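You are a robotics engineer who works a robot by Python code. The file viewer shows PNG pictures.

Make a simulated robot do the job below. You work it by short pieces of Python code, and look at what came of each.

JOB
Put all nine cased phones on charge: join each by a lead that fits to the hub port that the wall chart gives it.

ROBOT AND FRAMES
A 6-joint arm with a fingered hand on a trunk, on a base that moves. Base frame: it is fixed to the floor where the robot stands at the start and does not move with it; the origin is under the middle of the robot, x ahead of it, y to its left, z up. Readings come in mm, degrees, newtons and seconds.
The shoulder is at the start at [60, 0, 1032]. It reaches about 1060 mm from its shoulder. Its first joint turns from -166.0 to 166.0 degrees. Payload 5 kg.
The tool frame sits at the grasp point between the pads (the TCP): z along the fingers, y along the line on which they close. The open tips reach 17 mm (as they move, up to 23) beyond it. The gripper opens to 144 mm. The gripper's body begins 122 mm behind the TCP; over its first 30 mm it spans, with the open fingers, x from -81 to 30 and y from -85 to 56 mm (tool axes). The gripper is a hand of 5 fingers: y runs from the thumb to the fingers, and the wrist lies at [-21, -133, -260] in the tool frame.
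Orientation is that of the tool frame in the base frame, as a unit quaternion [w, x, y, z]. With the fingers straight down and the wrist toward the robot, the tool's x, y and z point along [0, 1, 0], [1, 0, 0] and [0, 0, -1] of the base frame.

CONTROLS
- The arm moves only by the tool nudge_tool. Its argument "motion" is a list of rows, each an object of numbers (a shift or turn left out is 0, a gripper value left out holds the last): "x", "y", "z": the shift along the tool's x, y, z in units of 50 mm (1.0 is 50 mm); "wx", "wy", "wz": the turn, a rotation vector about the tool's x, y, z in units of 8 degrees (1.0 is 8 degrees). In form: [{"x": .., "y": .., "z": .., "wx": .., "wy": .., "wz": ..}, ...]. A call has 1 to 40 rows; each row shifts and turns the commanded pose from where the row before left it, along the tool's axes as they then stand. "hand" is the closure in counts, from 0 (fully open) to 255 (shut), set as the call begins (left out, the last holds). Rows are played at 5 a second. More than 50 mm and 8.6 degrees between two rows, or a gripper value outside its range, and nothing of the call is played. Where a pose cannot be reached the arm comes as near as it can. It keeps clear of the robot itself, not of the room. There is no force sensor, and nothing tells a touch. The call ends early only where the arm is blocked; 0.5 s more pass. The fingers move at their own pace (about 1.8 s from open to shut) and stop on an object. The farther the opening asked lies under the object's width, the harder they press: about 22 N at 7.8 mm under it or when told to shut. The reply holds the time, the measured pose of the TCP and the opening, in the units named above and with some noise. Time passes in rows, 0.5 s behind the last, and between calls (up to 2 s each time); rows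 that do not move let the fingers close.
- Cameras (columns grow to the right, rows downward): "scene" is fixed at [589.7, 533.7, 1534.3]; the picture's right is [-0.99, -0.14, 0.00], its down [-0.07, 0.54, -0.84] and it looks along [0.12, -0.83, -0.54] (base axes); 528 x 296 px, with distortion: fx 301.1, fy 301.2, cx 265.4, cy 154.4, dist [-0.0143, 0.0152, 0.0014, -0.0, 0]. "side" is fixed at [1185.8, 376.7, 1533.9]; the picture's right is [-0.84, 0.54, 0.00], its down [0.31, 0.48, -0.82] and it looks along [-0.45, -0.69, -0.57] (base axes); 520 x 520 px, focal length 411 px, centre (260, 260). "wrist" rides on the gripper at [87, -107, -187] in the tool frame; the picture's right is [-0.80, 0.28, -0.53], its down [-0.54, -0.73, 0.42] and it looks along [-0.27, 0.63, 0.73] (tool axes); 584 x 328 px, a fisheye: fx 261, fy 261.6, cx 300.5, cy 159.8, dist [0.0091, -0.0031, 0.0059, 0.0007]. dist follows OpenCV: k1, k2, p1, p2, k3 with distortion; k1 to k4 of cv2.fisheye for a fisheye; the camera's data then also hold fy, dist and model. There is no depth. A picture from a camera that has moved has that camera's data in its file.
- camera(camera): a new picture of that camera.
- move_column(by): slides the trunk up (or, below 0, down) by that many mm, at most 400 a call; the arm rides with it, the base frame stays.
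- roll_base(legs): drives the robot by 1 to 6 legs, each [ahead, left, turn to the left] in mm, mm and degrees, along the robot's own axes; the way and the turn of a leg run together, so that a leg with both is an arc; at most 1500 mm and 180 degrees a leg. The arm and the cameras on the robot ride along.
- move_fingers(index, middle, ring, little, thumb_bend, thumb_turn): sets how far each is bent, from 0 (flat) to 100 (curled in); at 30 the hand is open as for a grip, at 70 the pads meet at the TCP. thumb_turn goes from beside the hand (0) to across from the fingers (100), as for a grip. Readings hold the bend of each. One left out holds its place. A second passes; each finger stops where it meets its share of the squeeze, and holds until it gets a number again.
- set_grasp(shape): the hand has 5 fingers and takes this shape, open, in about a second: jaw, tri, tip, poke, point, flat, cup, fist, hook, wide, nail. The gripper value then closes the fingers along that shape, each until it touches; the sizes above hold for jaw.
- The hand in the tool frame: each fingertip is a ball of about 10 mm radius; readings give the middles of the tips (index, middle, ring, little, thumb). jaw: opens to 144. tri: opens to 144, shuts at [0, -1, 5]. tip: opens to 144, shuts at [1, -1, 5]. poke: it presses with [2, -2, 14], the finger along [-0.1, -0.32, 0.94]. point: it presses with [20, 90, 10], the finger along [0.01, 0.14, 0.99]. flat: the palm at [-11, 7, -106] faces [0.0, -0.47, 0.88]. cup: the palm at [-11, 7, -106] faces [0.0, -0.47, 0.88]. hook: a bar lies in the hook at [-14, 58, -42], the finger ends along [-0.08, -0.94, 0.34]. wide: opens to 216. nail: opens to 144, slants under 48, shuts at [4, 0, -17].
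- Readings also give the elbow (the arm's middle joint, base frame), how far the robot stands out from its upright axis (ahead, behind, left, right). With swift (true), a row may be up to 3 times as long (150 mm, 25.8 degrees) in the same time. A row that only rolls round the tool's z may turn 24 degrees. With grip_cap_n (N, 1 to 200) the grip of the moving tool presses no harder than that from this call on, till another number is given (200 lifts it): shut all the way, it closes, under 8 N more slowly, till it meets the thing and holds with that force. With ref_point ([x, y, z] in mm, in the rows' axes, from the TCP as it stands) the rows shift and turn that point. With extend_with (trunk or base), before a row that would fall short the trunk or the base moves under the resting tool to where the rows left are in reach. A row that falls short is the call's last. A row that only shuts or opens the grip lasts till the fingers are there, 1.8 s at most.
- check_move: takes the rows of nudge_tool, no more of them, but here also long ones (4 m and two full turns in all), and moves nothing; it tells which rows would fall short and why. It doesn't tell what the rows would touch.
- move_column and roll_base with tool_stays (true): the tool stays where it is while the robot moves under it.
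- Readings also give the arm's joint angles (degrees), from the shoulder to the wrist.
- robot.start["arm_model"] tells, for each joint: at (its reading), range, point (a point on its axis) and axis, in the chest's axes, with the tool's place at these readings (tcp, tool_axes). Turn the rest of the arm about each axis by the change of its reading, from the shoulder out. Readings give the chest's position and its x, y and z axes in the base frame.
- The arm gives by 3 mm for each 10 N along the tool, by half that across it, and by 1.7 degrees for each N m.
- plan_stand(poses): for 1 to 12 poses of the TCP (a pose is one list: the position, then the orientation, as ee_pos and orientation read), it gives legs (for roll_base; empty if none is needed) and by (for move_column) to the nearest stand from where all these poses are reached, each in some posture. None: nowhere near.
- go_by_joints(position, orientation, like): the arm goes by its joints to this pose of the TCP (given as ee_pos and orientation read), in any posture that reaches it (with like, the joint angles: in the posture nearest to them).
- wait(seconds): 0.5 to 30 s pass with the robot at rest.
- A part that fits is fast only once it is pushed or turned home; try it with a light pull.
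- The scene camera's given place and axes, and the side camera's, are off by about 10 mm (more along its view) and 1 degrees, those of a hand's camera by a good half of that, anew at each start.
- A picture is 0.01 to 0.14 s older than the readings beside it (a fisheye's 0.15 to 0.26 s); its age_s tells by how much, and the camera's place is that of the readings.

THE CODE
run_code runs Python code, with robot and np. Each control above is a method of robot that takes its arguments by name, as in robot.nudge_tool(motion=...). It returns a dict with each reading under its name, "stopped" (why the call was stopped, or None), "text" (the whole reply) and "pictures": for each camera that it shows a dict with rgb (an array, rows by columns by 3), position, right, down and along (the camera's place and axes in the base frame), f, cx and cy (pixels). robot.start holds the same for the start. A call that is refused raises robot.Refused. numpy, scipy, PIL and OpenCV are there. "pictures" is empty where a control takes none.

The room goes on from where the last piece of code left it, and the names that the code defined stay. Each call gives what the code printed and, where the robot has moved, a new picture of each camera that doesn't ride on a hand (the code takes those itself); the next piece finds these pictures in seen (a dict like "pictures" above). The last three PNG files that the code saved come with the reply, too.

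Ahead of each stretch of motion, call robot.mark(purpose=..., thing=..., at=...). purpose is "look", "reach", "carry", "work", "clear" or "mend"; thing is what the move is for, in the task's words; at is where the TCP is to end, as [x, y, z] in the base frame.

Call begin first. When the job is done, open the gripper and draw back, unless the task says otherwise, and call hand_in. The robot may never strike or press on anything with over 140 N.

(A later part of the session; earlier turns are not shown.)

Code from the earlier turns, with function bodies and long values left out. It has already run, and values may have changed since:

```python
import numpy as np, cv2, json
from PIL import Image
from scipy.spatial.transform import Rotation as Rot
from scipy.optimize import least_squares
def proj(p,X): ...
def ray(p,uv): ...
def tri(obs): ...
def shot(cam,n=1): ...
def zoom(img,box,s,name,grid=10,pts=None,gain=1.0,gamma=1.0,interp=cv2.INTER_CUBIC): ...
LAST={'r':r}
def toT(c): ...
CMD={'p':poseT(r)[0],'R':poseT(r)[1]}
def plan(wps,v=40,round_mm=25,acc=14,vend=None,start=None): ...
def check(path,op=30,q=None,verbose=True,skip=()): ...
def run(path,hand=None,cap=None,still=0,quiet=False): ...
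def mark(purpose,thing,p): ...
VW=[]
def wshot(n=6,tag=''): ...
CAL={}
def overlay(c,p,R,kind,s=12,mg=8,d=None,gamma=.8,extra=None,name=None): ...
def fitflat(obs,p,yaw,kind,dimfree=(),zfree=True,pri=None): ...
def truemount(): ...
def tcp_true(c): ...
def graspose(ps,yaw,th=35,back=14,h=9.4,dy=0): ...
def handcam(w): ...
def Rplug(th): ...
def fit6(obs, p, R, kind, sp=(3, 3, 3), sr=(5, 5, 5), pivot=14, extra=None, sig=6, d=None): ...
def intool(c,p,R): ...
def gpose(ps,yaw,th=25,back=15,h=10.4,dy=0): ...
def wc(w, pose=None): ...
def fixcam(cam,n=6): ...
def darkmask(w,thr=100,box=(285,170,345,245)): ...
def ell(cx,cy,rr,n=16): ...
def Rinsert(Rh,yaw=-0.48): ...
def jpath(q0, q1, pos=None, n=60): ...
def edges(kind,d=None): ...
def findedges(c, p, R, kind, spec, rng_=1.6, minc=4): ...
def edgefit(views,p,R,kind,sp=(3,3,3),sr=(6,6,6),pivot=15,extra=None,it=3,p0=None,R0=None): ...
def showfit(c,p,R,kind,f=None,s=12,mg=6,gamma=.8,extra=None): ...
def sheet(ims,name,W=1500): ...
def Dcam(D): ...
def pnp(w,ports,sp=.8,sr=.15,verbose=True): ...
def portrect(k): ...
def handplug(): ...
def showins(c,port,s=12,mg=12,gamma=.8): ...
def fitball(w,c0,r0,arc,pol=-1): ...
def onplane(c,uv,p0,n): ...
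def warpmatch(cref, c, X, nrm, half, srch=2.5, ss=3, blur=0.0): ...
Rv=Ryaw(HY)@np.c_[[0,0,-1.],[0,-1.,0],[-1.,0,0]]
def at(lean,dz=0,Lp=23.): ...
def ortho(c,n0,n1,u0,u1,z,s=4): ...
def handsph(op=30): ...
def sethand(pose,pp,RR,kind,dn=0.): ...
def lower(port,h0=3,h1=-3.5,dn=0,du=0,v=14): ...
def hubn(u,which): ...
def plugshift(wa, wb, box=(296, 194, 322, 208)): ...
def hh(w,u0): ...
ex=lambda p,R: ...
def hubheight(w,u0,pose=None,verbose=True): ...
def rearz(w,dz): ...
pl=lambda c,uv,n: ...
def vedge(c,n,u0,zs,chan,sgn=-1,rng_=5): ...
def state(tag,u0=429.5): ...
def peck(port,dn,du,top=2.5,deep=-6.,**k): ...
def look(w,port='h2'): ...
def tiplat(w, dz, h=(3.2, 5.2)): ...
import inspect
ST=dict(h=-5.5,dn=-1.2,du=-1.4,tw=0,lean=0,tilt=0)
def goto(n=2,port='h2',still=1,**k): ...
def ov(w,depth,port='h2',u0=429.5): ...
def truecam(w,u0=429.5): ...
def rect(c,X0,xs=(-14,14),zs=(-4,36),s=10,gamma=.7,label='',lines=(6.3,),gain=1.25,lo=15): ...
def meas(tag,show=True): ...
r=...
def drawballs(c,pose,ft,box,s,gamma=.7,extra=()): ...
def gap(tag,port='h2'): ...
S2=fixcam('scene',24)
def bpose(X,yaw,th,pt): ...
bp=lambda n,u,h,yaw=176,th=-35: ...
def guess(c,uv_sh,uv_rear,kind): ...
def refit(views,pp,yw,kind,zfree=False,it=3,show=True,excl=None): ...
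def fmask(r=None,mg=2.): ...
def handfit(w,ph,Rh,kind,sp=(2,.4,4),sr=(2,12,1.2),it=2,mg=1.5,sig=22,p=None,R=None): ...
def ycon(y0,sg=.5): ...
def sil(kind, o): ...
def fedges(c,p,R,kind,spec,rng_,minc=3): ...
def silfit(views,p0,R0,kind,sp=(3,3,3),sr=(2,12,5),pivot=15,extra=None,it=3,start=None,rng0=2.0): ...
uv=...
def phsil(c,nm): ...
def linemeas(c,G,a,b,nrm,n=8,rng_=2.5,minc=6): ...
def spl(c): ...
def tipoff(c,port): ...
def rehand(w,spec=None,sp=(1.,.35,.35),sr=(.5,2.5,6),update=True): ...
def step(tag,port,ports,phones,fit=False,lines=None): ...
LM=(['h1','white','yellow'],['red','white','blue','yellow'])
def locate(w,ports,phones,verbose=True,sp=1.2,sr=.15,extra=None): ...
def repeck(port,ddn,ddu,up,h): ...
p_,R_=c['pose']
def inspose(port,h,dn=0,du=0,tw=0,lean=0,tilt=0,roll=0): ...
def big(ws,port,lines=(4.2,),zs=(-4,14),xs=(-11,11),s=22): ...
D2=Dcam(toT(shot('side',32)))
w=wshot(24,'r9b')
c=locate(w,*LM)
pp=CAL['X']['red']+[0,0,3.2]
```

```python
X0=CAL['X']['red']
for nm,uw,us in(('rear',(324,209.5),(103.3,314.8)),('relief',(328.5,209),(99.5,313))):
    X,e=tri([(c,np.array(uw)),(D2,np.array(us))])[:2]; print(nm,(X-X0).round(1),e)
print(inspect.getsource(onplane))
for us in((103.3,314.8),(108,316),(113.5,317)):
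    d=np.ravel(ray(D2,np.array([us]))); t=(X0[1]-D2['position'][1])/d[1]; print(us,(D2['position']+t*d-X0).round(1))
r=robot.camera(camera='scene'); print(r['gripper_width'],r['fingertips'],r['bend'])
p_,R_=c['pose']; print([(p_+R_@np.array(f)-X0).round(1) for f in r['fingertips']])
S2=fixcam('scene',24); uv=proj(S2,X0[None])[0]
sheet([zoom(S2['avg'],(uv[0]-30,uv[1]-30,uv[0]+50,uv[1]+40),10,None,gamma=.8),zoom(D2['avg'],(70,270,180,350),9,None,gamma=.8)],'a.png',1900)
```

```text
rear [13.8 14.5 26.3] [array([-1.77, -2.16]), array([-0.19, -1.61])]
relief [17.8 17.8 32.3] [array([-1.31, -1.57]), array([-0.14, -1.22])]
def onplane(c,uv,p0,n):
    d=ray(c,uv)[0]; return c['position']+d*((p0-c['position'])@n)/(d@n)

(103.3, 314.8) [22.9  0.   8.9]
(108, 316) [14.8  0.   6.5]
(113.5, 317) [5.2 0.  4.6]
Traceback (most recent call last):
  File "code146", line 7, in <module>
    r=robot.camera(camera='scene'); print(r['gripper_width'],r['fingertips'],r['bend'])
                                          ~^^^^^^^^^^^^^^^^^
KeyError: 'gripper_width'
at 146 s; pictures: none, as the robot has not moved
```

```python
print(LAST['r']['text'])
p_,R_=c['pose']; print([(p_+R_@np.array(f)-X0).round(1) for f in LAST['r']['fingertips']])
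S2=fixcam('scene',24); uv=proj(S2,X0[None])[0]
sheet([zoom(S2['avg'],(uv[0]-30,uv[1]-30,uv[0]+50,uv[1]+40),10,None,gamma=.8),zoom(D2['avg'],(70,270,180,350),9,None,gamma=.8)],'a.png',1900)
wa=[v for v in VW if v['tag']=='r9'][0]
sheet([zoom(v['avg'],(255,165,345,270),8,None,gamma=.55) for v in (wa,w)],'b.png',1900)
```

```text
t: 144.3
ee_pos: [1092.8, -227.4, 1037.6]
orientation: [0.544, 0.309, 0.771, -0.121]
gripper_width: 2.1
shape: nail
bend: [74.0, 100.0, 100.0, 100.0, 54.0, 100.0]
fingertips: [[5.1, 11.4, -14.8], [-11.2, -3.5, -83.2], [-36.2, -5.8, -92.6], [-52.5, -7.8, -101.2], [3.7, -15.1, -16.6]]
joint angles: [21.5, 25.0, 0.0, 99.3, -42.2, -36.4, -18.3]
elbow: [482.0, -70.1, 1338.6]
joints allow a turn about the tool's z of: [230.0, -70.0]
trunk travel left (down, up): [-441.0, 149.0]
robot x, y, heading: [250.0, -2.5, -0.2]
stands out: [862.0, 319.0, 319.0, 319.0]
chest position: [249.9, -1.3, 1031.9]
chest axes: [[1.0, -0.003, -0.0009], [0.003, 1.0, 0.0002], [0.0009, -0.0002, 1.0]]
[array([-11.7,  13.3,   9.9]), array([-68.7,  -7.2,  48.6]), array([-67.9, -13.4,  74.6]), array([-69.6, -18.1,  92.5]), array([-13. , -13.2,   8. ])]
at 146 s; pictures: a.png, b.png
```

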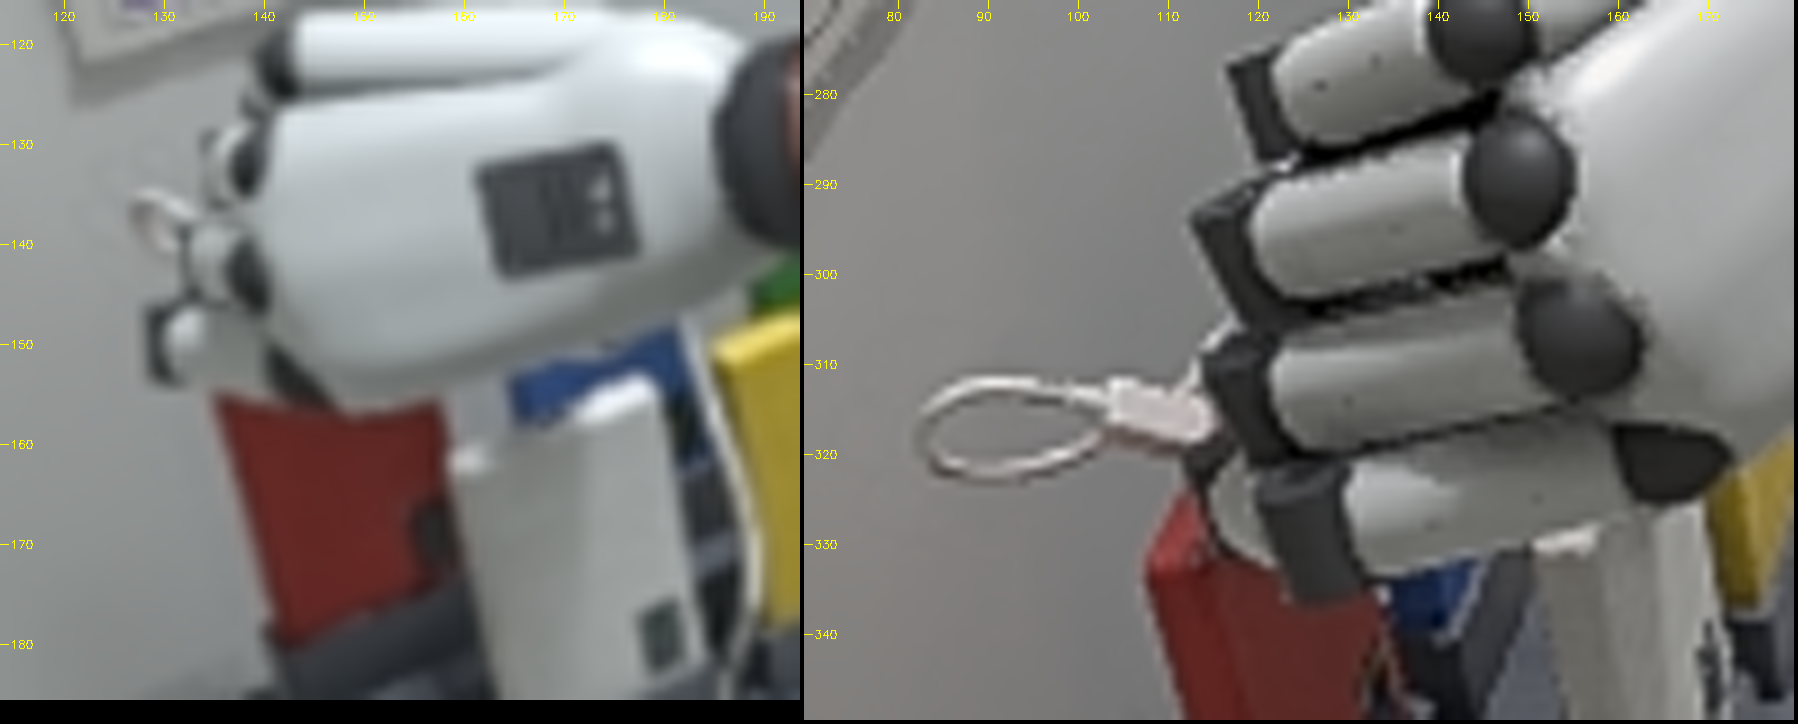

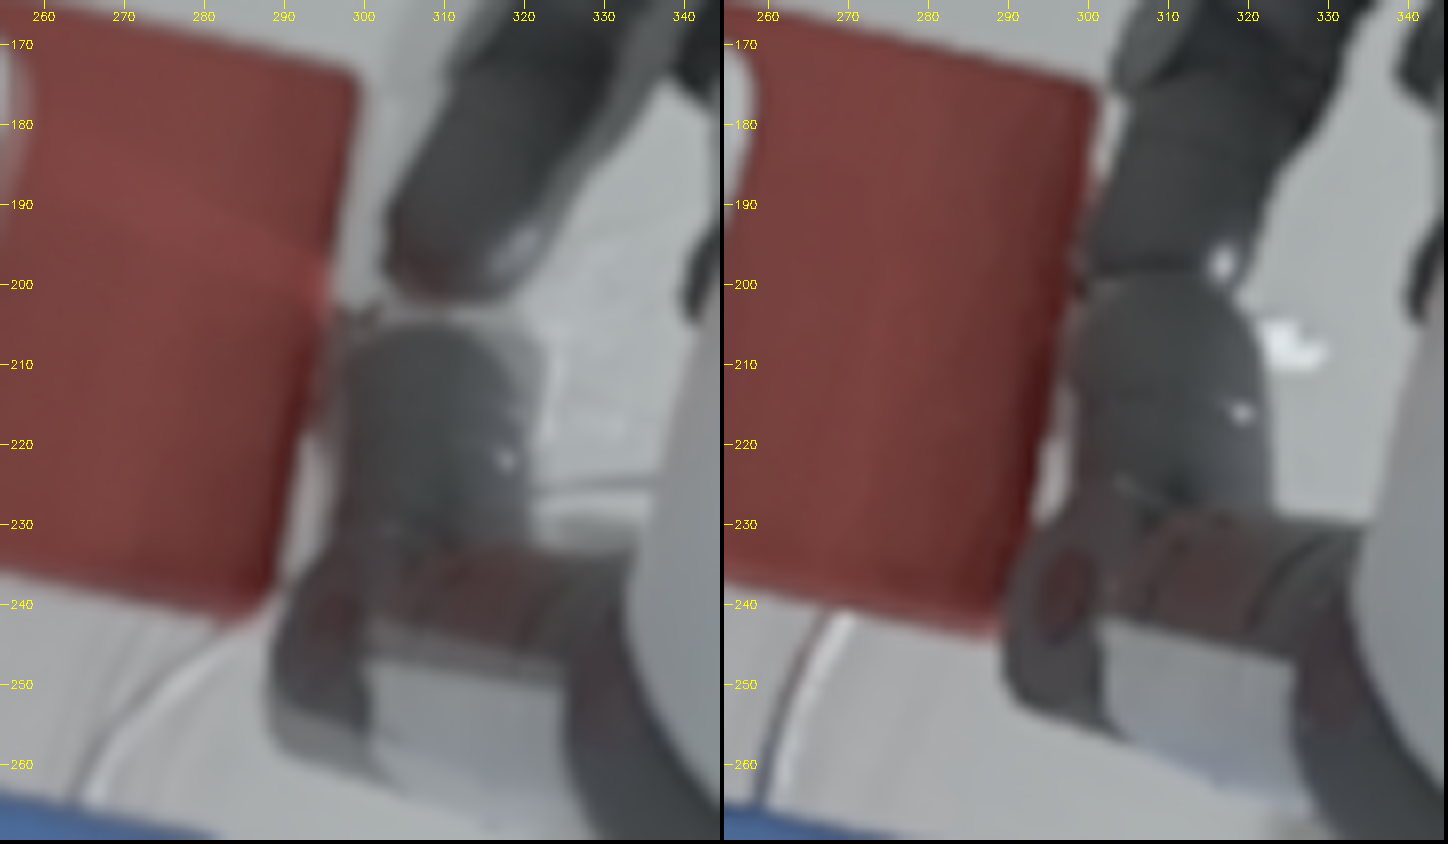

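```python
w=wshot(32,'r9c'); c=locate(w,*LM,verbose=False); D2=Dcam(toT(shot('side',40)))
def un(v): return X0+v[:3],Rot.from_rotvec(np.radians(v[3:6])).as_matrix()@Rv
def dline(c,a,b,uv):
    ua,ub=proj(c,np.array([a,b])); t=(ub-ua)/np.hypot(*(ub-ua)); return (np.array(uv)-ua)@[-t[1],t[0]]
def res(v):
    p,R=un(v); W=lambda x,y,z:p+R@np.array([x,y,z]); r=[]
    r+=list((proj(D2,W(-23.0,5.5,3)[None])[0]-(103.6,311.7))/.4); r+=list((proj(D2,W(-23.0,-5.5,3)[None])[0]-(103.0,316.7))/.4)
    r+=[dline(D2,W(-23,-5.5,3),W(0,-5.5,3),(112,319))/.4,dline(D2,W(-23,5.5,3),W(0,5.5,3),(110,313.3))/.4]
    r+=list((proj(c,W(-23,-5.5,3)[None])[0]-(325.7,204.7))/.6); r+=list((proj(c,W(-31,0,2)[None])[0]-(329.5,208.5))/1.5)
    return np.r_[r,v[:3]/30]
for v0 in([3,0,5,0,50,0],[3,0,5,-20,40,20],[0,0,10,0,70,0]):
    so=least_squares(res,np.array(v0,float)); p,R=un(so.x); print(so.cost.round(1),'shoulder',(p-X0).round(1),'tip',(p+R[:,0]*6.5-X0).round(1),'rear',(p-R[:,0]*23.2-X0).round(1),'y',R[:,1].round(2),'z',R[:,2].round(2),so.fun.round(1))
sheet([overlay(c,p,R,'C',s=14,mg=10,gamma=.6),overlay(D2,p,R,'C',s=22,mg=8,gamma=1,extra=[portrect('red')])],'a.png',1700)
```

```text
29.2 shoulder [-1.1 11.   9.5] tip [-5.8  9.8  5.2] rear [15.5 15.2 25.1] y [ 0.28 -0.96 -0.04] z [-0.64 -0.21  0.74] [-0.3 -2.1 -0.3 -4.6  0.2 -1.1 -2.4 -4.3 -2.3  0.8 -0.   0.4  0.3]
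29.2 shoulder [-1.1 11.   9.5] tip [-5.8  9.8  5.2] rear [15.5 15.2 25.1] y [ 0.28 -0.96 -0.04] z [-0.64 -0.21  0.74] [-0.3 -2.1 -0.3 -4.6  0.2 -1.1 -2.4 -4.3 -2.3  0.8 -0.   0.4  0.3]
29.2 shoulder [-1.1 11.   9.5] tip [-5.8  9.8  5.2] rear [15.5 15.2 25.1] y [ 0.28 -0.96 -0.04] z [-0.64 -0.21  0.74] [-0.3 -2.1 -0.3 -4.6  0.2 -1.1 -2.4 -4.3 -2.3  0.8 -0.   0.4  0.3]
at 146 s; pictures: a.png
```

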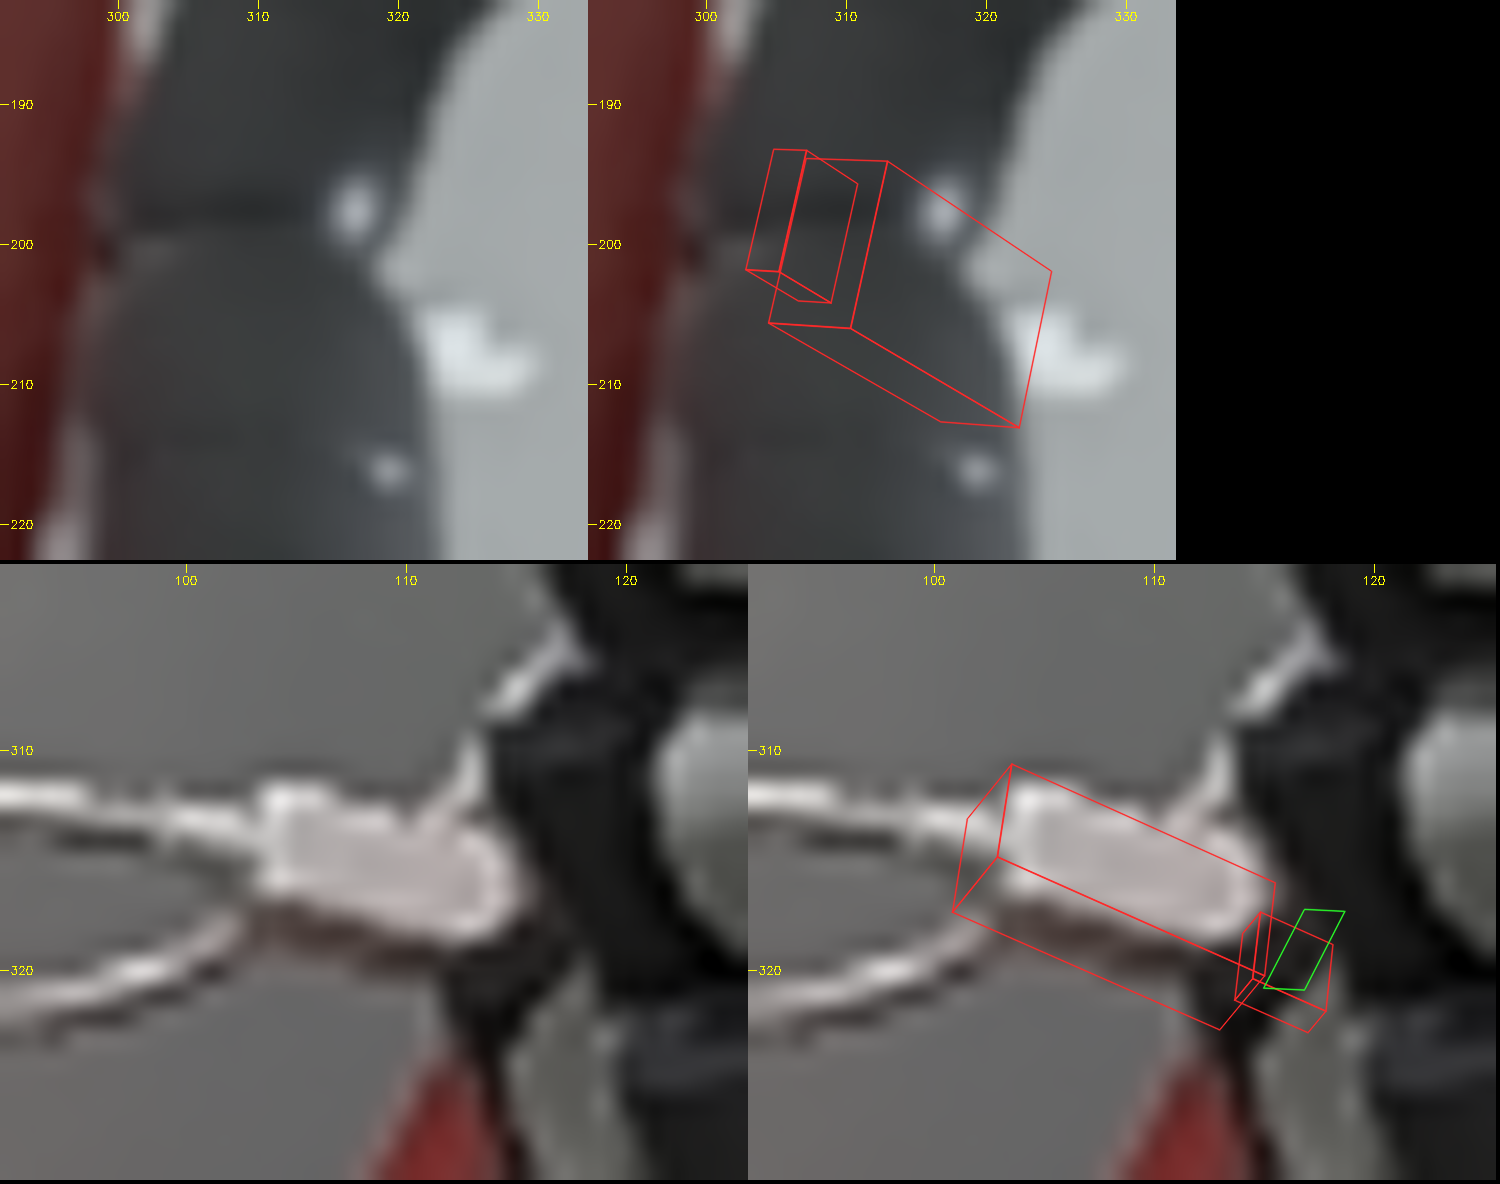

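```python
r=robot.wait(seconds=0.5); LAST['r']=r; print(r['text'])
w=wshot(16,'r9d'); c=locate(w,*LM); D2=Dcam(toT(shot('side',24)))
p_,R_=c['pose']; print([(p_+R_@np.array(f)-X0).round(1) for f in LAST['r']['fingertips']])
ft=np.array(r['fingertips'])[[0,4]]
sheet([drawballs(c,c['pose'],ft,np.array([280,170,340,240]),11,gamma=.45),drawballs(D2,c['pose'],ft,np.array([80,295,135,340]),16,gamma=.7,extra=[portrect('red')])],'a.png',1900)
```

```text
t: 146.6
ee_pos: [1093.6, -224.6, 1037.6]
orientation: [0.543, 0.31, 0.772, -0.12]
gripper_width: 0.1
shape: nail
bend: [76.0, 100.0, 100.0, 100.0, 57.0, 100.0]
fingertips: [[5.9, 5.2, -18.0], [-11.2, -3.5, -83.2], [-36.2, -5.8, -92.6], [-52.5, -7.8, -101.2], [4.4, -9.9, -18.1]]
joint angles: [21.4, 25.1, 0.0, 99.4, -41.9, -36.5, -18.5]
elbow: [482.0, -68.2, 1336.3]
trunk travel left (down, up): [-441.0, 149.0]
robot x, y, heading: [250.0, -2.5, -0.2]
stands out: [857.0, 319.0, 319.0, 319.0]
chest position: [250.2, -1.2, 1032.0]
chest axes: [[1.0, -0.003, -0.0012], [0.003, 1.0, 0.0001], [0.0012, -0.0001, 1.0]]
loc-cmd [ 1.04 -0.72  0.1 ] [ 0.22  0.09 -0.05] read-cmd [2.2  0.3  0.44] sd [0.22 0.16 0.15] {'h1': [0.0, -0.0], 'white': [1.4, 3.3]} {'redL': 0.2, 'redR': 0.1, 'redT': 0.2, 'whiteL': -0.8, 'whiteR': -0.5, 'whiteT': -0.3, 'blueL': 0.1, 'blueT': -0.2, 'yellowL': -0.5}
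[array([-14.5,   6.9,   9.2]), array([-68.1,  -7.6,  48.4]), array([-67.1, -13.9,  74.5]), array([-68.8, -18.6,  92.3]), array([-14.1,  -8.3,   8.3])]
at 147 s; pictures: scene, side, a.png
```

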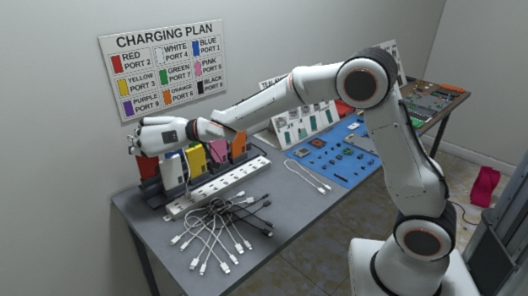

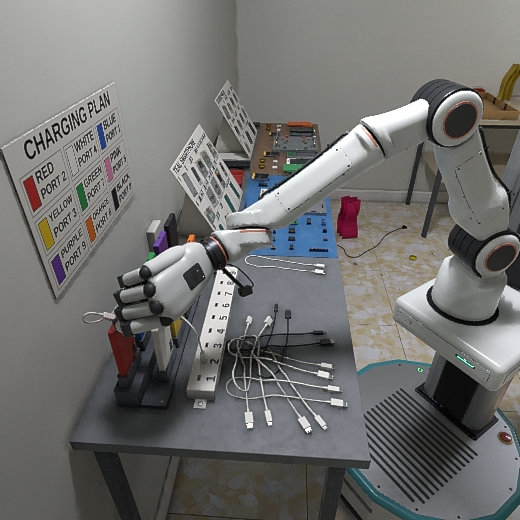

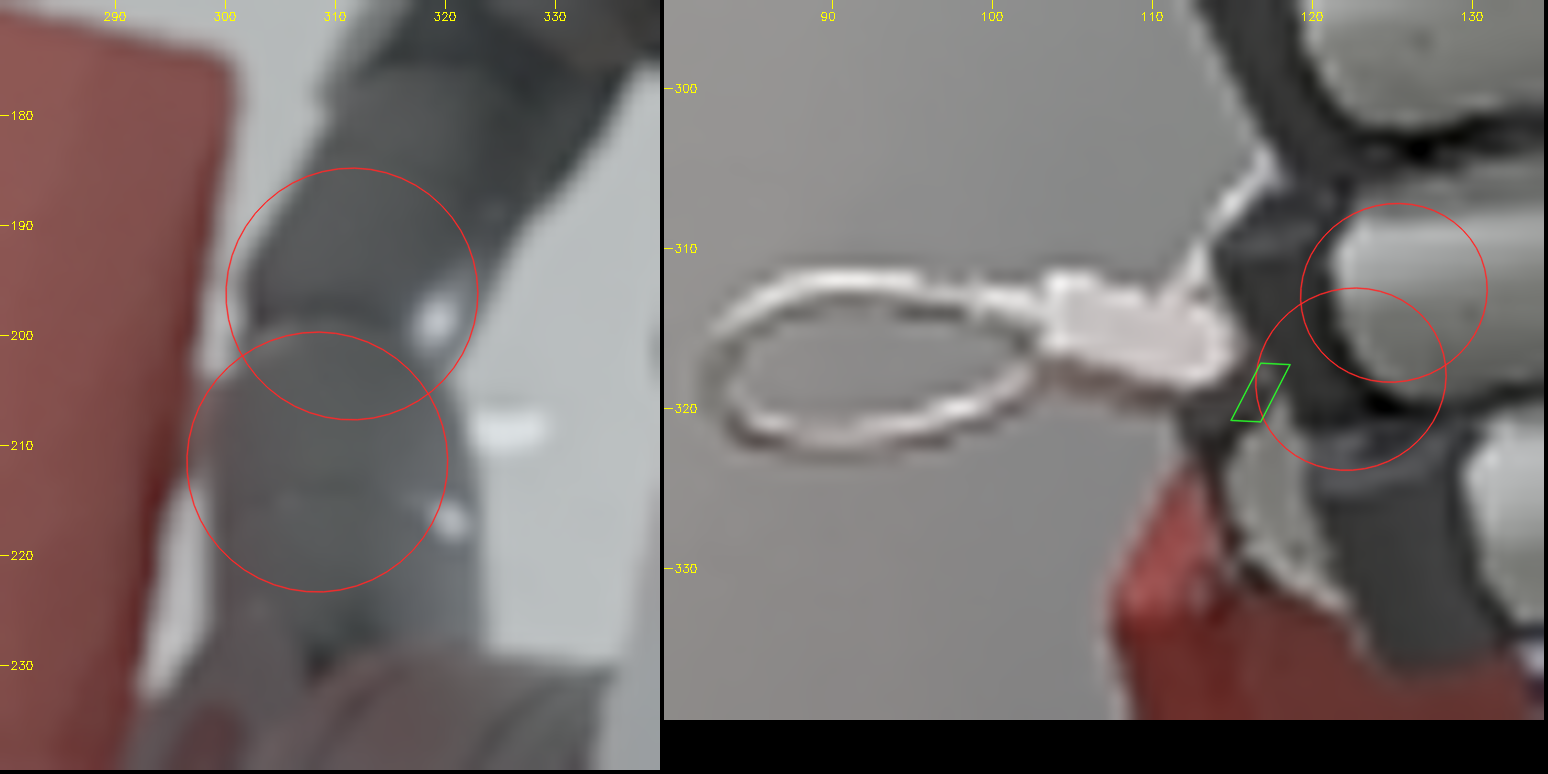

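```python
BM=np.array([3.6,0,-17.])
e=c['err']; ball=CMD['p']+CMD['R']@BM+e; print(ball-X0)
tg=bpose(X0+[-16,-3,15]-e,200,-66,BM)
path=plan([(CMD['p']+[-1.5,0,2.5],CMD['R']),tg],v=30,acc=10,round_mm=3); check(path,30)
mark('mend','phone plug that sprang out on the red phone',tg[0]); run(path,hand=200)
w=wshot(24,'m1'); c=locate(w,*LM); D2=Dcam(toT(shot('side',32)))
sheet([zoom(w['avg'],(275,165,350,245),11,None,gamma=.6),zoom(D2['avg'],(75,290,135,340),16,None,gamma=.8)],'a.png',1900)
```

```text
[-12.75   1.47  10.12]
rows 7 ikerr 0.0 qend [ 28.  29.  88. -76. -55.   9.] qmin [ 22.  25.  88. -76. -55. -16.] qmax [ 28.  29. 100. -45. -37.   9.] dq [1. 1. 3. 8. 4. 6.]
  clear {'front': (31.5, 14, 0), 'back': (-3.7, 14, 3)}
t 148.4 at [1001.75  483.76 1040.1 ] err [ 2.86 -1.59 -1.15] rot [ 0.29  0.02 -0.17] w 30.5 tips [3.3, 26.0, -15.9] [3.2, -26.2, -17.9] q [ 28.  30.  88. -76. -55.   9.] cz 1031.3
loc-cmd [ 1.8  -0.95  0.49] [ 0.19  0.27 -0.27] read-cmd [ 2.57 -2.06 -1.42] sd [0.15 0.18 0.14] {'h1': [-0.0, -0.0], 'white': [0.4, -0.1], 'yellow': [0.1, -0.1]} {'redL': 0.0, 'redR': 0.7, 'redT': -0.1, 'whiteL': -0.3, 'whiteR': 0.3, 'whiteT': 0.4, 'blueL': -0.1, 'blueT': -0.1, 'yellowL': 0.2, 'yellowT': -0.1}
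at 148 s; pictures: scene, side, a.png
```

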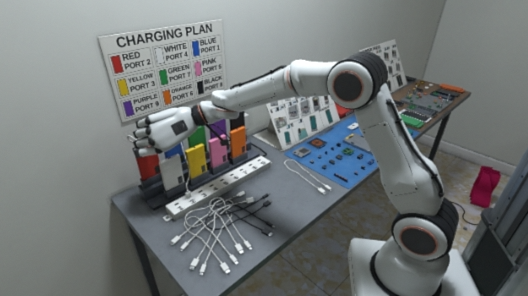

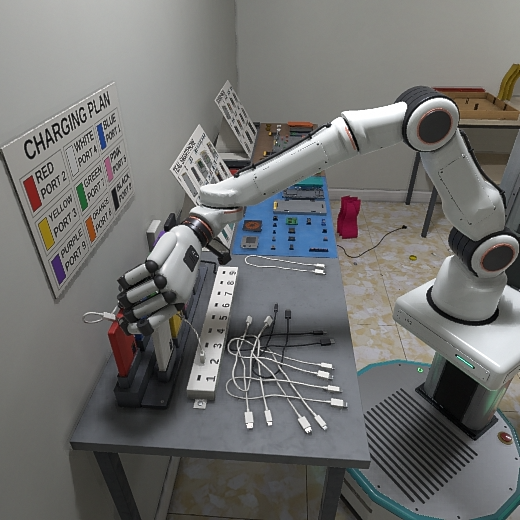

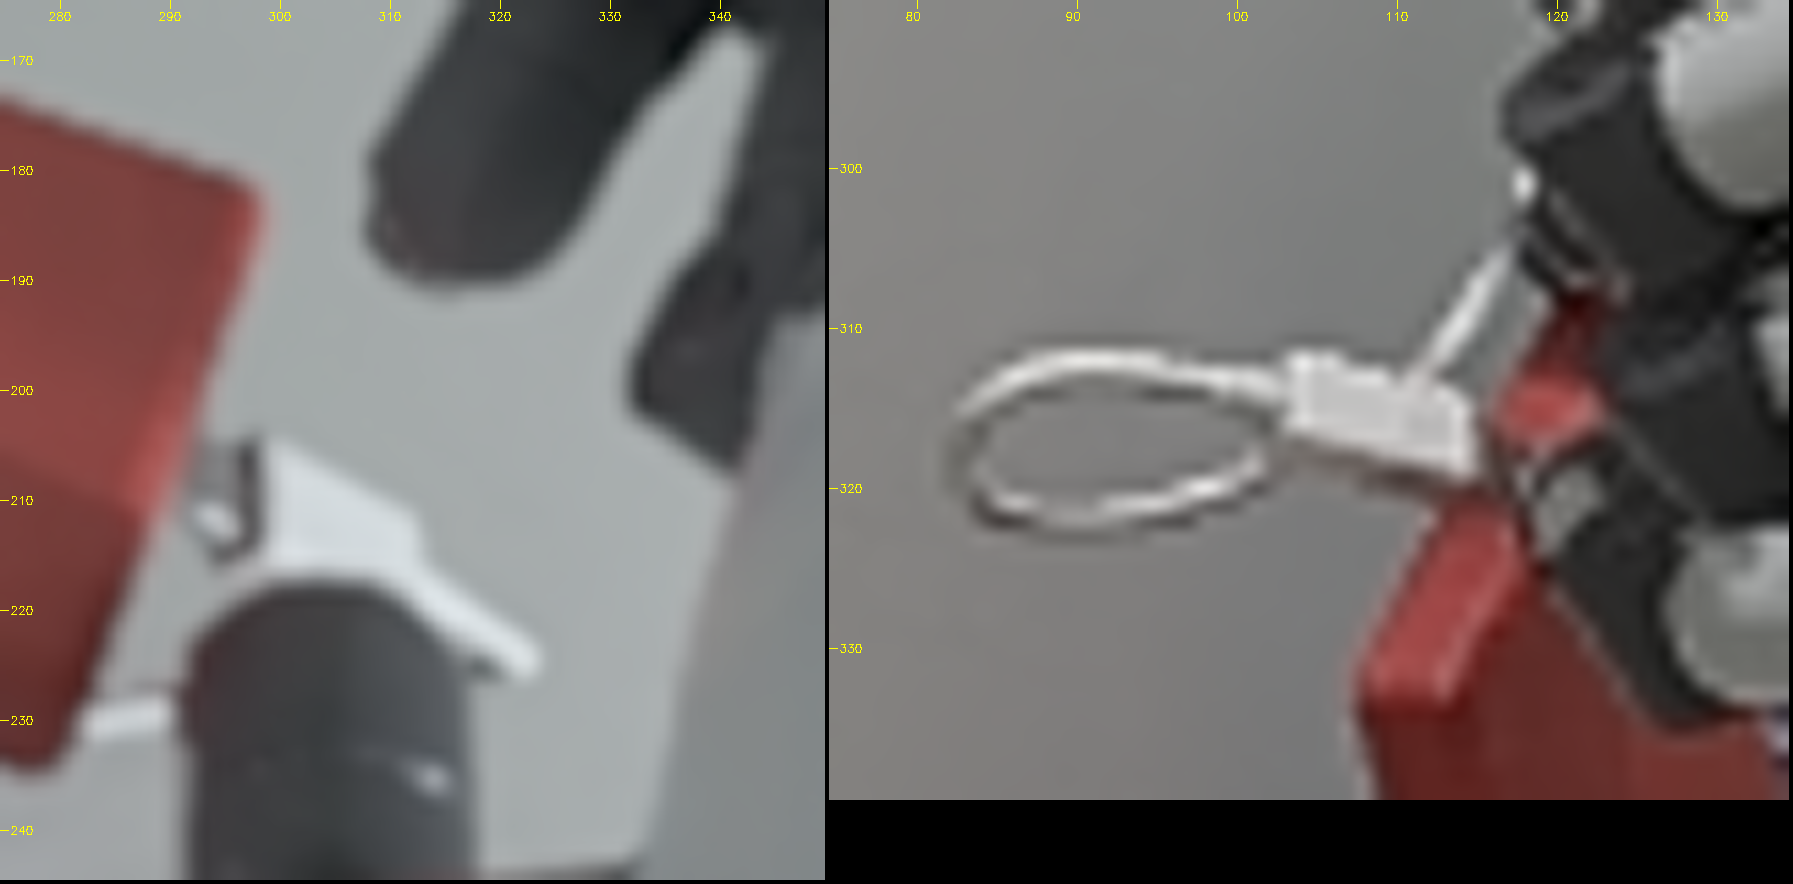

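```python
def res(v):
    p,R=un(v); W=lambda x,y,z:(p+R@np.array([x,y,z]))[None]; r=[]
    for P,uv in(((-23,5.3,3),(103.4,311.6)),((-23,-5.3,3),(103.0,316.5)),((-.2,-5.3,3),(114.8,319.0)),((-.2,5.3,3),(114.8,314.3))): r+=list((proj(D2,W(*P))[0]-uv)/.4)
    for P,uv in(((-.2,-5.3,3),(298.6,204.4)),((-23,-5.3,3),(312,211.4)),((-.2,5.3,3),(299,215.3))): r+=list((proj(c,W(*P))[0]-uv)/.6)
    return np.array(r)
so=least_squares(res,np.array([3,0,5,0,50,0.])); p,R=un(so.x); print(so.cost.round(1),'shoulder',(p-X0).round(1),'tip',(p+R[:,0]*6.5-X0).round(1),'rear',(p-R[:,0]*23.2-X0).round(1),'x',R[:,0].round(2),'y',R[:,1].round(2),'z',R[:,2].round(2),so.fun.round(1))
sheet([overlay(c,p,R,'C',s=14,mg=10,gamma=.8),overlay(D2,p,R,'C',s=22,mg=8,gamma=1,extra=[portrect('red')])],'a.png',1700); PLG=(p,R)
```

```text
3.5 shoulder [3.8 1.9 5.2] tip [ 0.1 -1.1  0.8] rear [17.2 13.  20.6] x [-0.58 -0.48 -0.67] y [ 0.33 -0.88  0.34] z [-0.75 -0.03  0.66] [-0.5 -0.1  1.6  0.7  0.4  0.7 -0.9 -0.4 -0.   0.3  0.1  1.2  0.4 -0.6]
at 148 s; pictures: a.png
```

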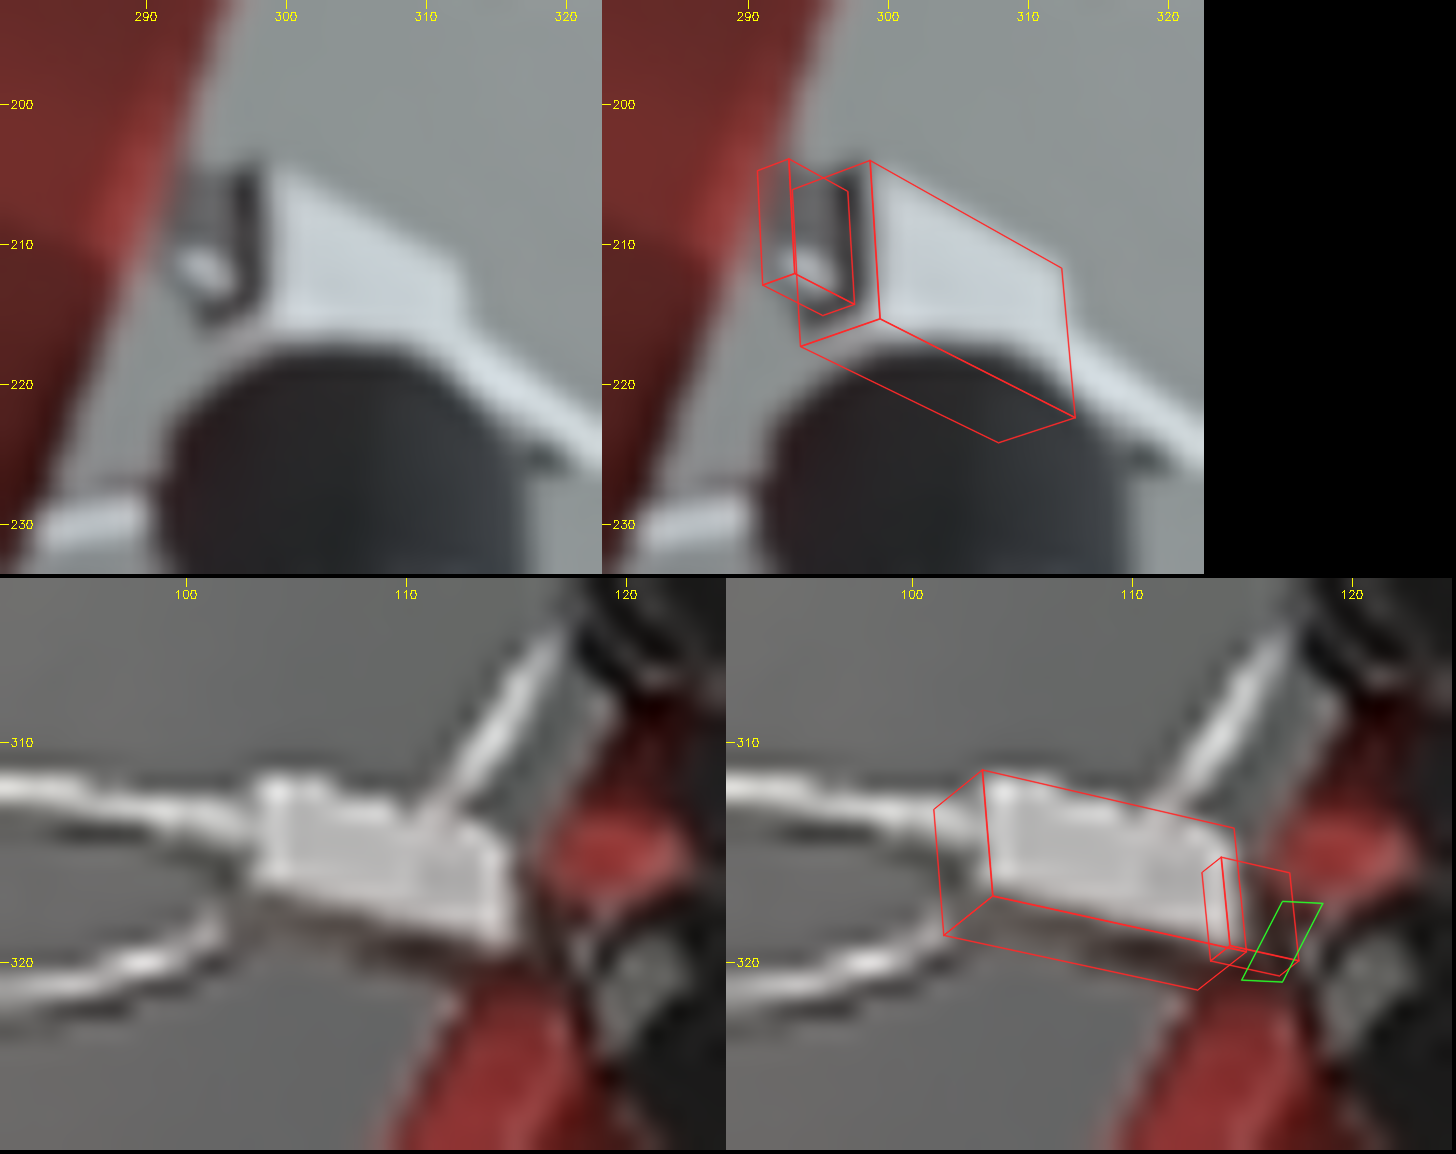

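```python
p,R=PLG; pin=p-R[:,0]*17
yy=-R[:,1]; yy=yy+[0,0,.1]; yy-=R[:,0]*(yy@R[:,0]); yy/=np.linalg.norm(yy); zz=np.cross(R[:,0],yy); Rp_=np.c_[R[:,0],-yy,-zz]
Rg_=Rp_@Rplug(10).T; print(Rg_.round(2),Rplug(10).round(2))
e=c['err']; fin=(pin-Rg_@(BM+[0,-.8,1.0])-e,Rg_); hov=(fin[0]-Rg_[:,2]*13,Rg_)
path=plan([(CMD['p']*.6+hov[0]*.4+[0,0,8],Rot.from_matrix([CMD['R'],Rg_]).mean([.6,.4]).as_matrix()),hov],v=35,acc=14,round_mm=6); check(path+[fin],24)
for P in(hov,fin): print([(P[0]+e+P[1]@np.array(f)-X0).round(1) for f in([3.5,22.5,-16],[3.2,-23,-18])])
```

```text
[[-0.69 -0.38  0.61]
 [-0.48  0.88  0.  ]
 [-0.54 -0.29 -0.79]] [[ 0.98  0.    0.17]
 [ 0.   -1.    0.  ]
 [ 0.17  0.   -0.98]]
rows 9 ikerr 0.0 qend [  21.   53.   32. -128.  -85.   88.] qmin [  21.   29.   32. -128.  -85.   14.] qmax [ 28.  53.  87. -81. -53.  88.] dq [ 1.  5. 10. 12.  8. 13.]
  clear {'wall': (45.8, 14, 8), 'front': (51.0, 15, 0), 'back': (-3.4, 0, 8)}
[array([-3.2, 30.4, 20. ]), array([13.2, -9.3, 35.1])]
[array([ 4.7, 30.5,  9.7]), array([21.2, -9.2, 24.8])]
at 148 s; pictures: none, as the robot has not moved
```

```python
yy=-R[:,1]+[0,0,.3]; yy-=R[:,0]*(yy@R[:,0]); yy/=np.linalg.norm(yy); zz=np.cross(R[:,0],yy); Rp_=np.c_[R[:,0],-yy,-zz]
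Rg_=Rp_@Rplug(0).T; print(Rg_.round(2))
fin=(pin-Rg_@(BM+[0,-.8,1.0])-e,Rg_); hov=(fin[0]-Rg_[:,2]*13,Rg_)
path=plan([(CMD['p']*.6+hov[0]*.4+[0,0,8],Rot.from_matrix([CMD['R'],Rg_]).mean([.6,.4]).as_matrix()),hov],v=35,acc=14,round_mm=6); em,wo_,qs=check(path+[fin],24)
for P in(hov,fin): print([(P[0]+e+P[1]@np.array(f)-X0).round(1) for f in([3.5,22.5,-16],[3.2,-23,-18])])
if em<.1 and qs[:,2].min()>40:
    mark('mend','phone plug that sprang out on the red phone',fin[0]); run(path,hand=206)
    w=wshot(16,'m2'); c=locate(w,['h1','h3','white','yellow'],['red','white','blue','yellow']); D2=Dcam(toT(shot('side',16)))
    sheet([overlay(c,p,R,'C',s=9,mg=22,gamma=.8),overlay(D2,p,R,'C',s=16,mg=12,gamma=1,extra=[portrect('red')])],'a.png',1700)
```

```text
[[-0.58 -0.49  0.66]
 [-0.48  0.85  0.22]
 [-0.67 -0.19 -0.72]]
rows 8 ikerr 0.0 qend [  25.   47.   45. -115.  -78.   66.] qmin [  25.   29.   45. -115.  -78.   13.] qmax [ 28.  47.  86. -81. -55.  66.] dq [ 1.  4.  8.  9.  6. 11.]
  clear {'wall': (40.8, 14, 7), 'front': (51.2, 15, 0), 'back': (-0.8, 0, 7)}
[array([-6.2, 27.1, 21.6]), array([ 14.8, -12. ,  31.7])]
[array([ 2.3, 29.9, 12.2]), array([23.3, -9.2, 22.3])]
t 150.4 at [1018.95  493.37 1044.9 ] err [ 3.55 -2.46 -1.14] rot [-0.    0.   -0.45] w 28.5 tips [2.9, 24.0, -16.0] [2.8, -25.4, -17.6] q [  25.   46.   46. -115.  -78.   66.] cz 1031.4
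loc-cmd [ 1.68 -1.86  0.89] [-0.07  0.05 -0.3 ] read-cmd [ 3.38 -2.3  -0.6 ] sd [0.17 0.14 0.32] {'h1': [-0.1, -0.1], 'h3': [0.0, -0.0], 'white': [-0.5, 0.3], 'yellow': [-0.1, -0.4]} {'redL': 0.4, 'redR': 0.2, 'redT': 0.6, 'whiteL': -0.3, 'whiteR': -0.1, 'whiteT': 0.2, 'blueL': 0.3, 'blueR': -0.0, 'blueT': 0.4, 'yellowL': -0.1, 'yellowR': -0.9, 'yellowT': -0.2}
at 150 s; pictures: scene, side, a.png
```

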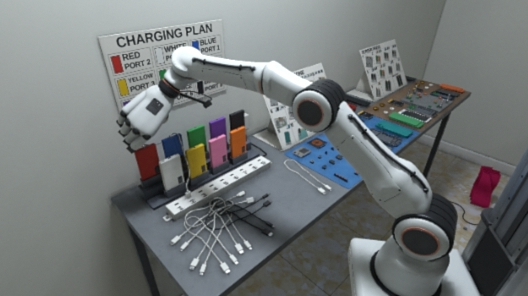

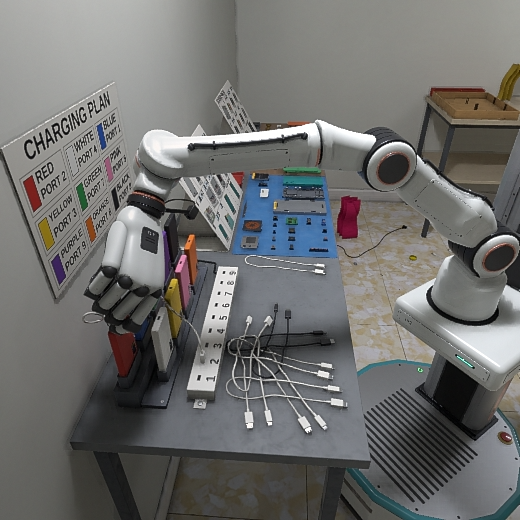

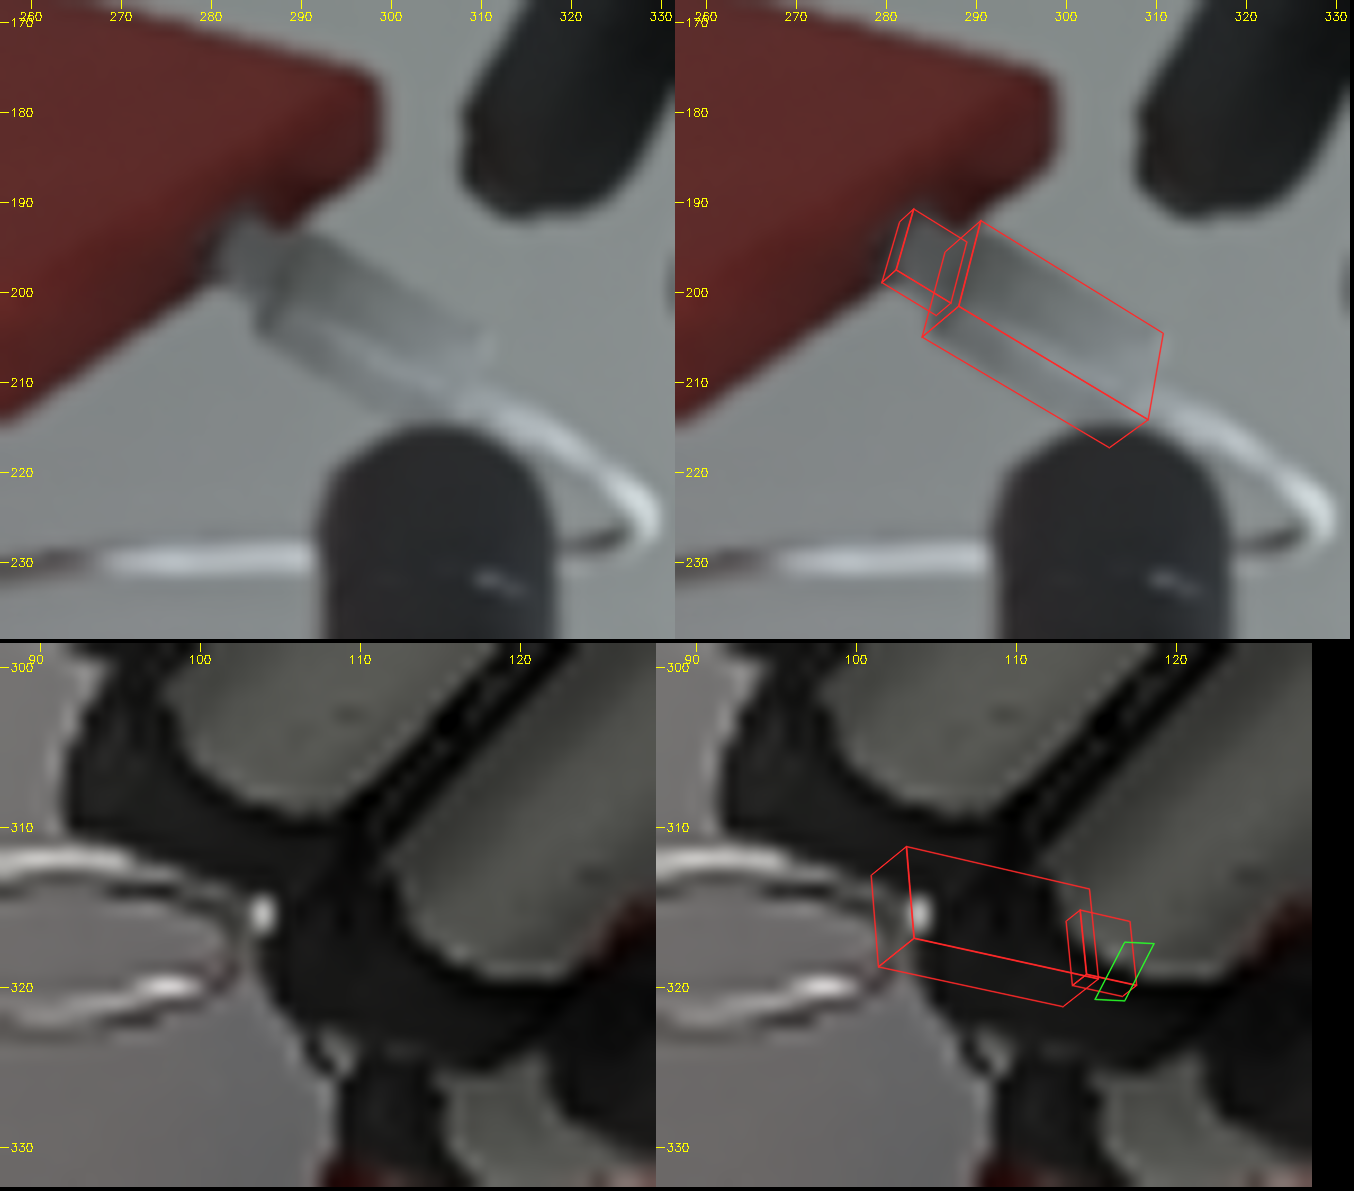

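```python
e=c['err']; fin=(pin-Rg_@(BM+[0,-1.2,1.0])-e,Rg_)
run(plan([fin],v=7,acc=5,vend=3),quiet=True)
w=wshot(8,'m3'); c=locate(w,['h1','h3','white','yellow'],['red','white','blue','yellow'],verbose=False); ims=[overlay(c,p,R,'C',s=9,mg=18,gamma=.8)]
run([],hand=255,cap=5,still=4)
w=wshot(12,'m4'); c=locate(w,['h1','h3','white','yellow'],['red','white','blue','yellow'],verbose=False); ims.append(overlay(c,p,R,'C',s=9,mg=18,gamma=.8)); sheet(ims,'a.png',1700)
```

```text
t 153.7 at [1026.97  497.36 1033.9 ] err [ 3.12 -2.54 -2.27] rot [ 0.08  0.06 -0.41] w 8.1 tips [5.3, 12.6, -15.9] [2.8, -17.2, -17.7] q [  25.   48.   44. -115.  -78.   67.] cz 1031.4
at 154 s; pictures: scene, side, a.png
```

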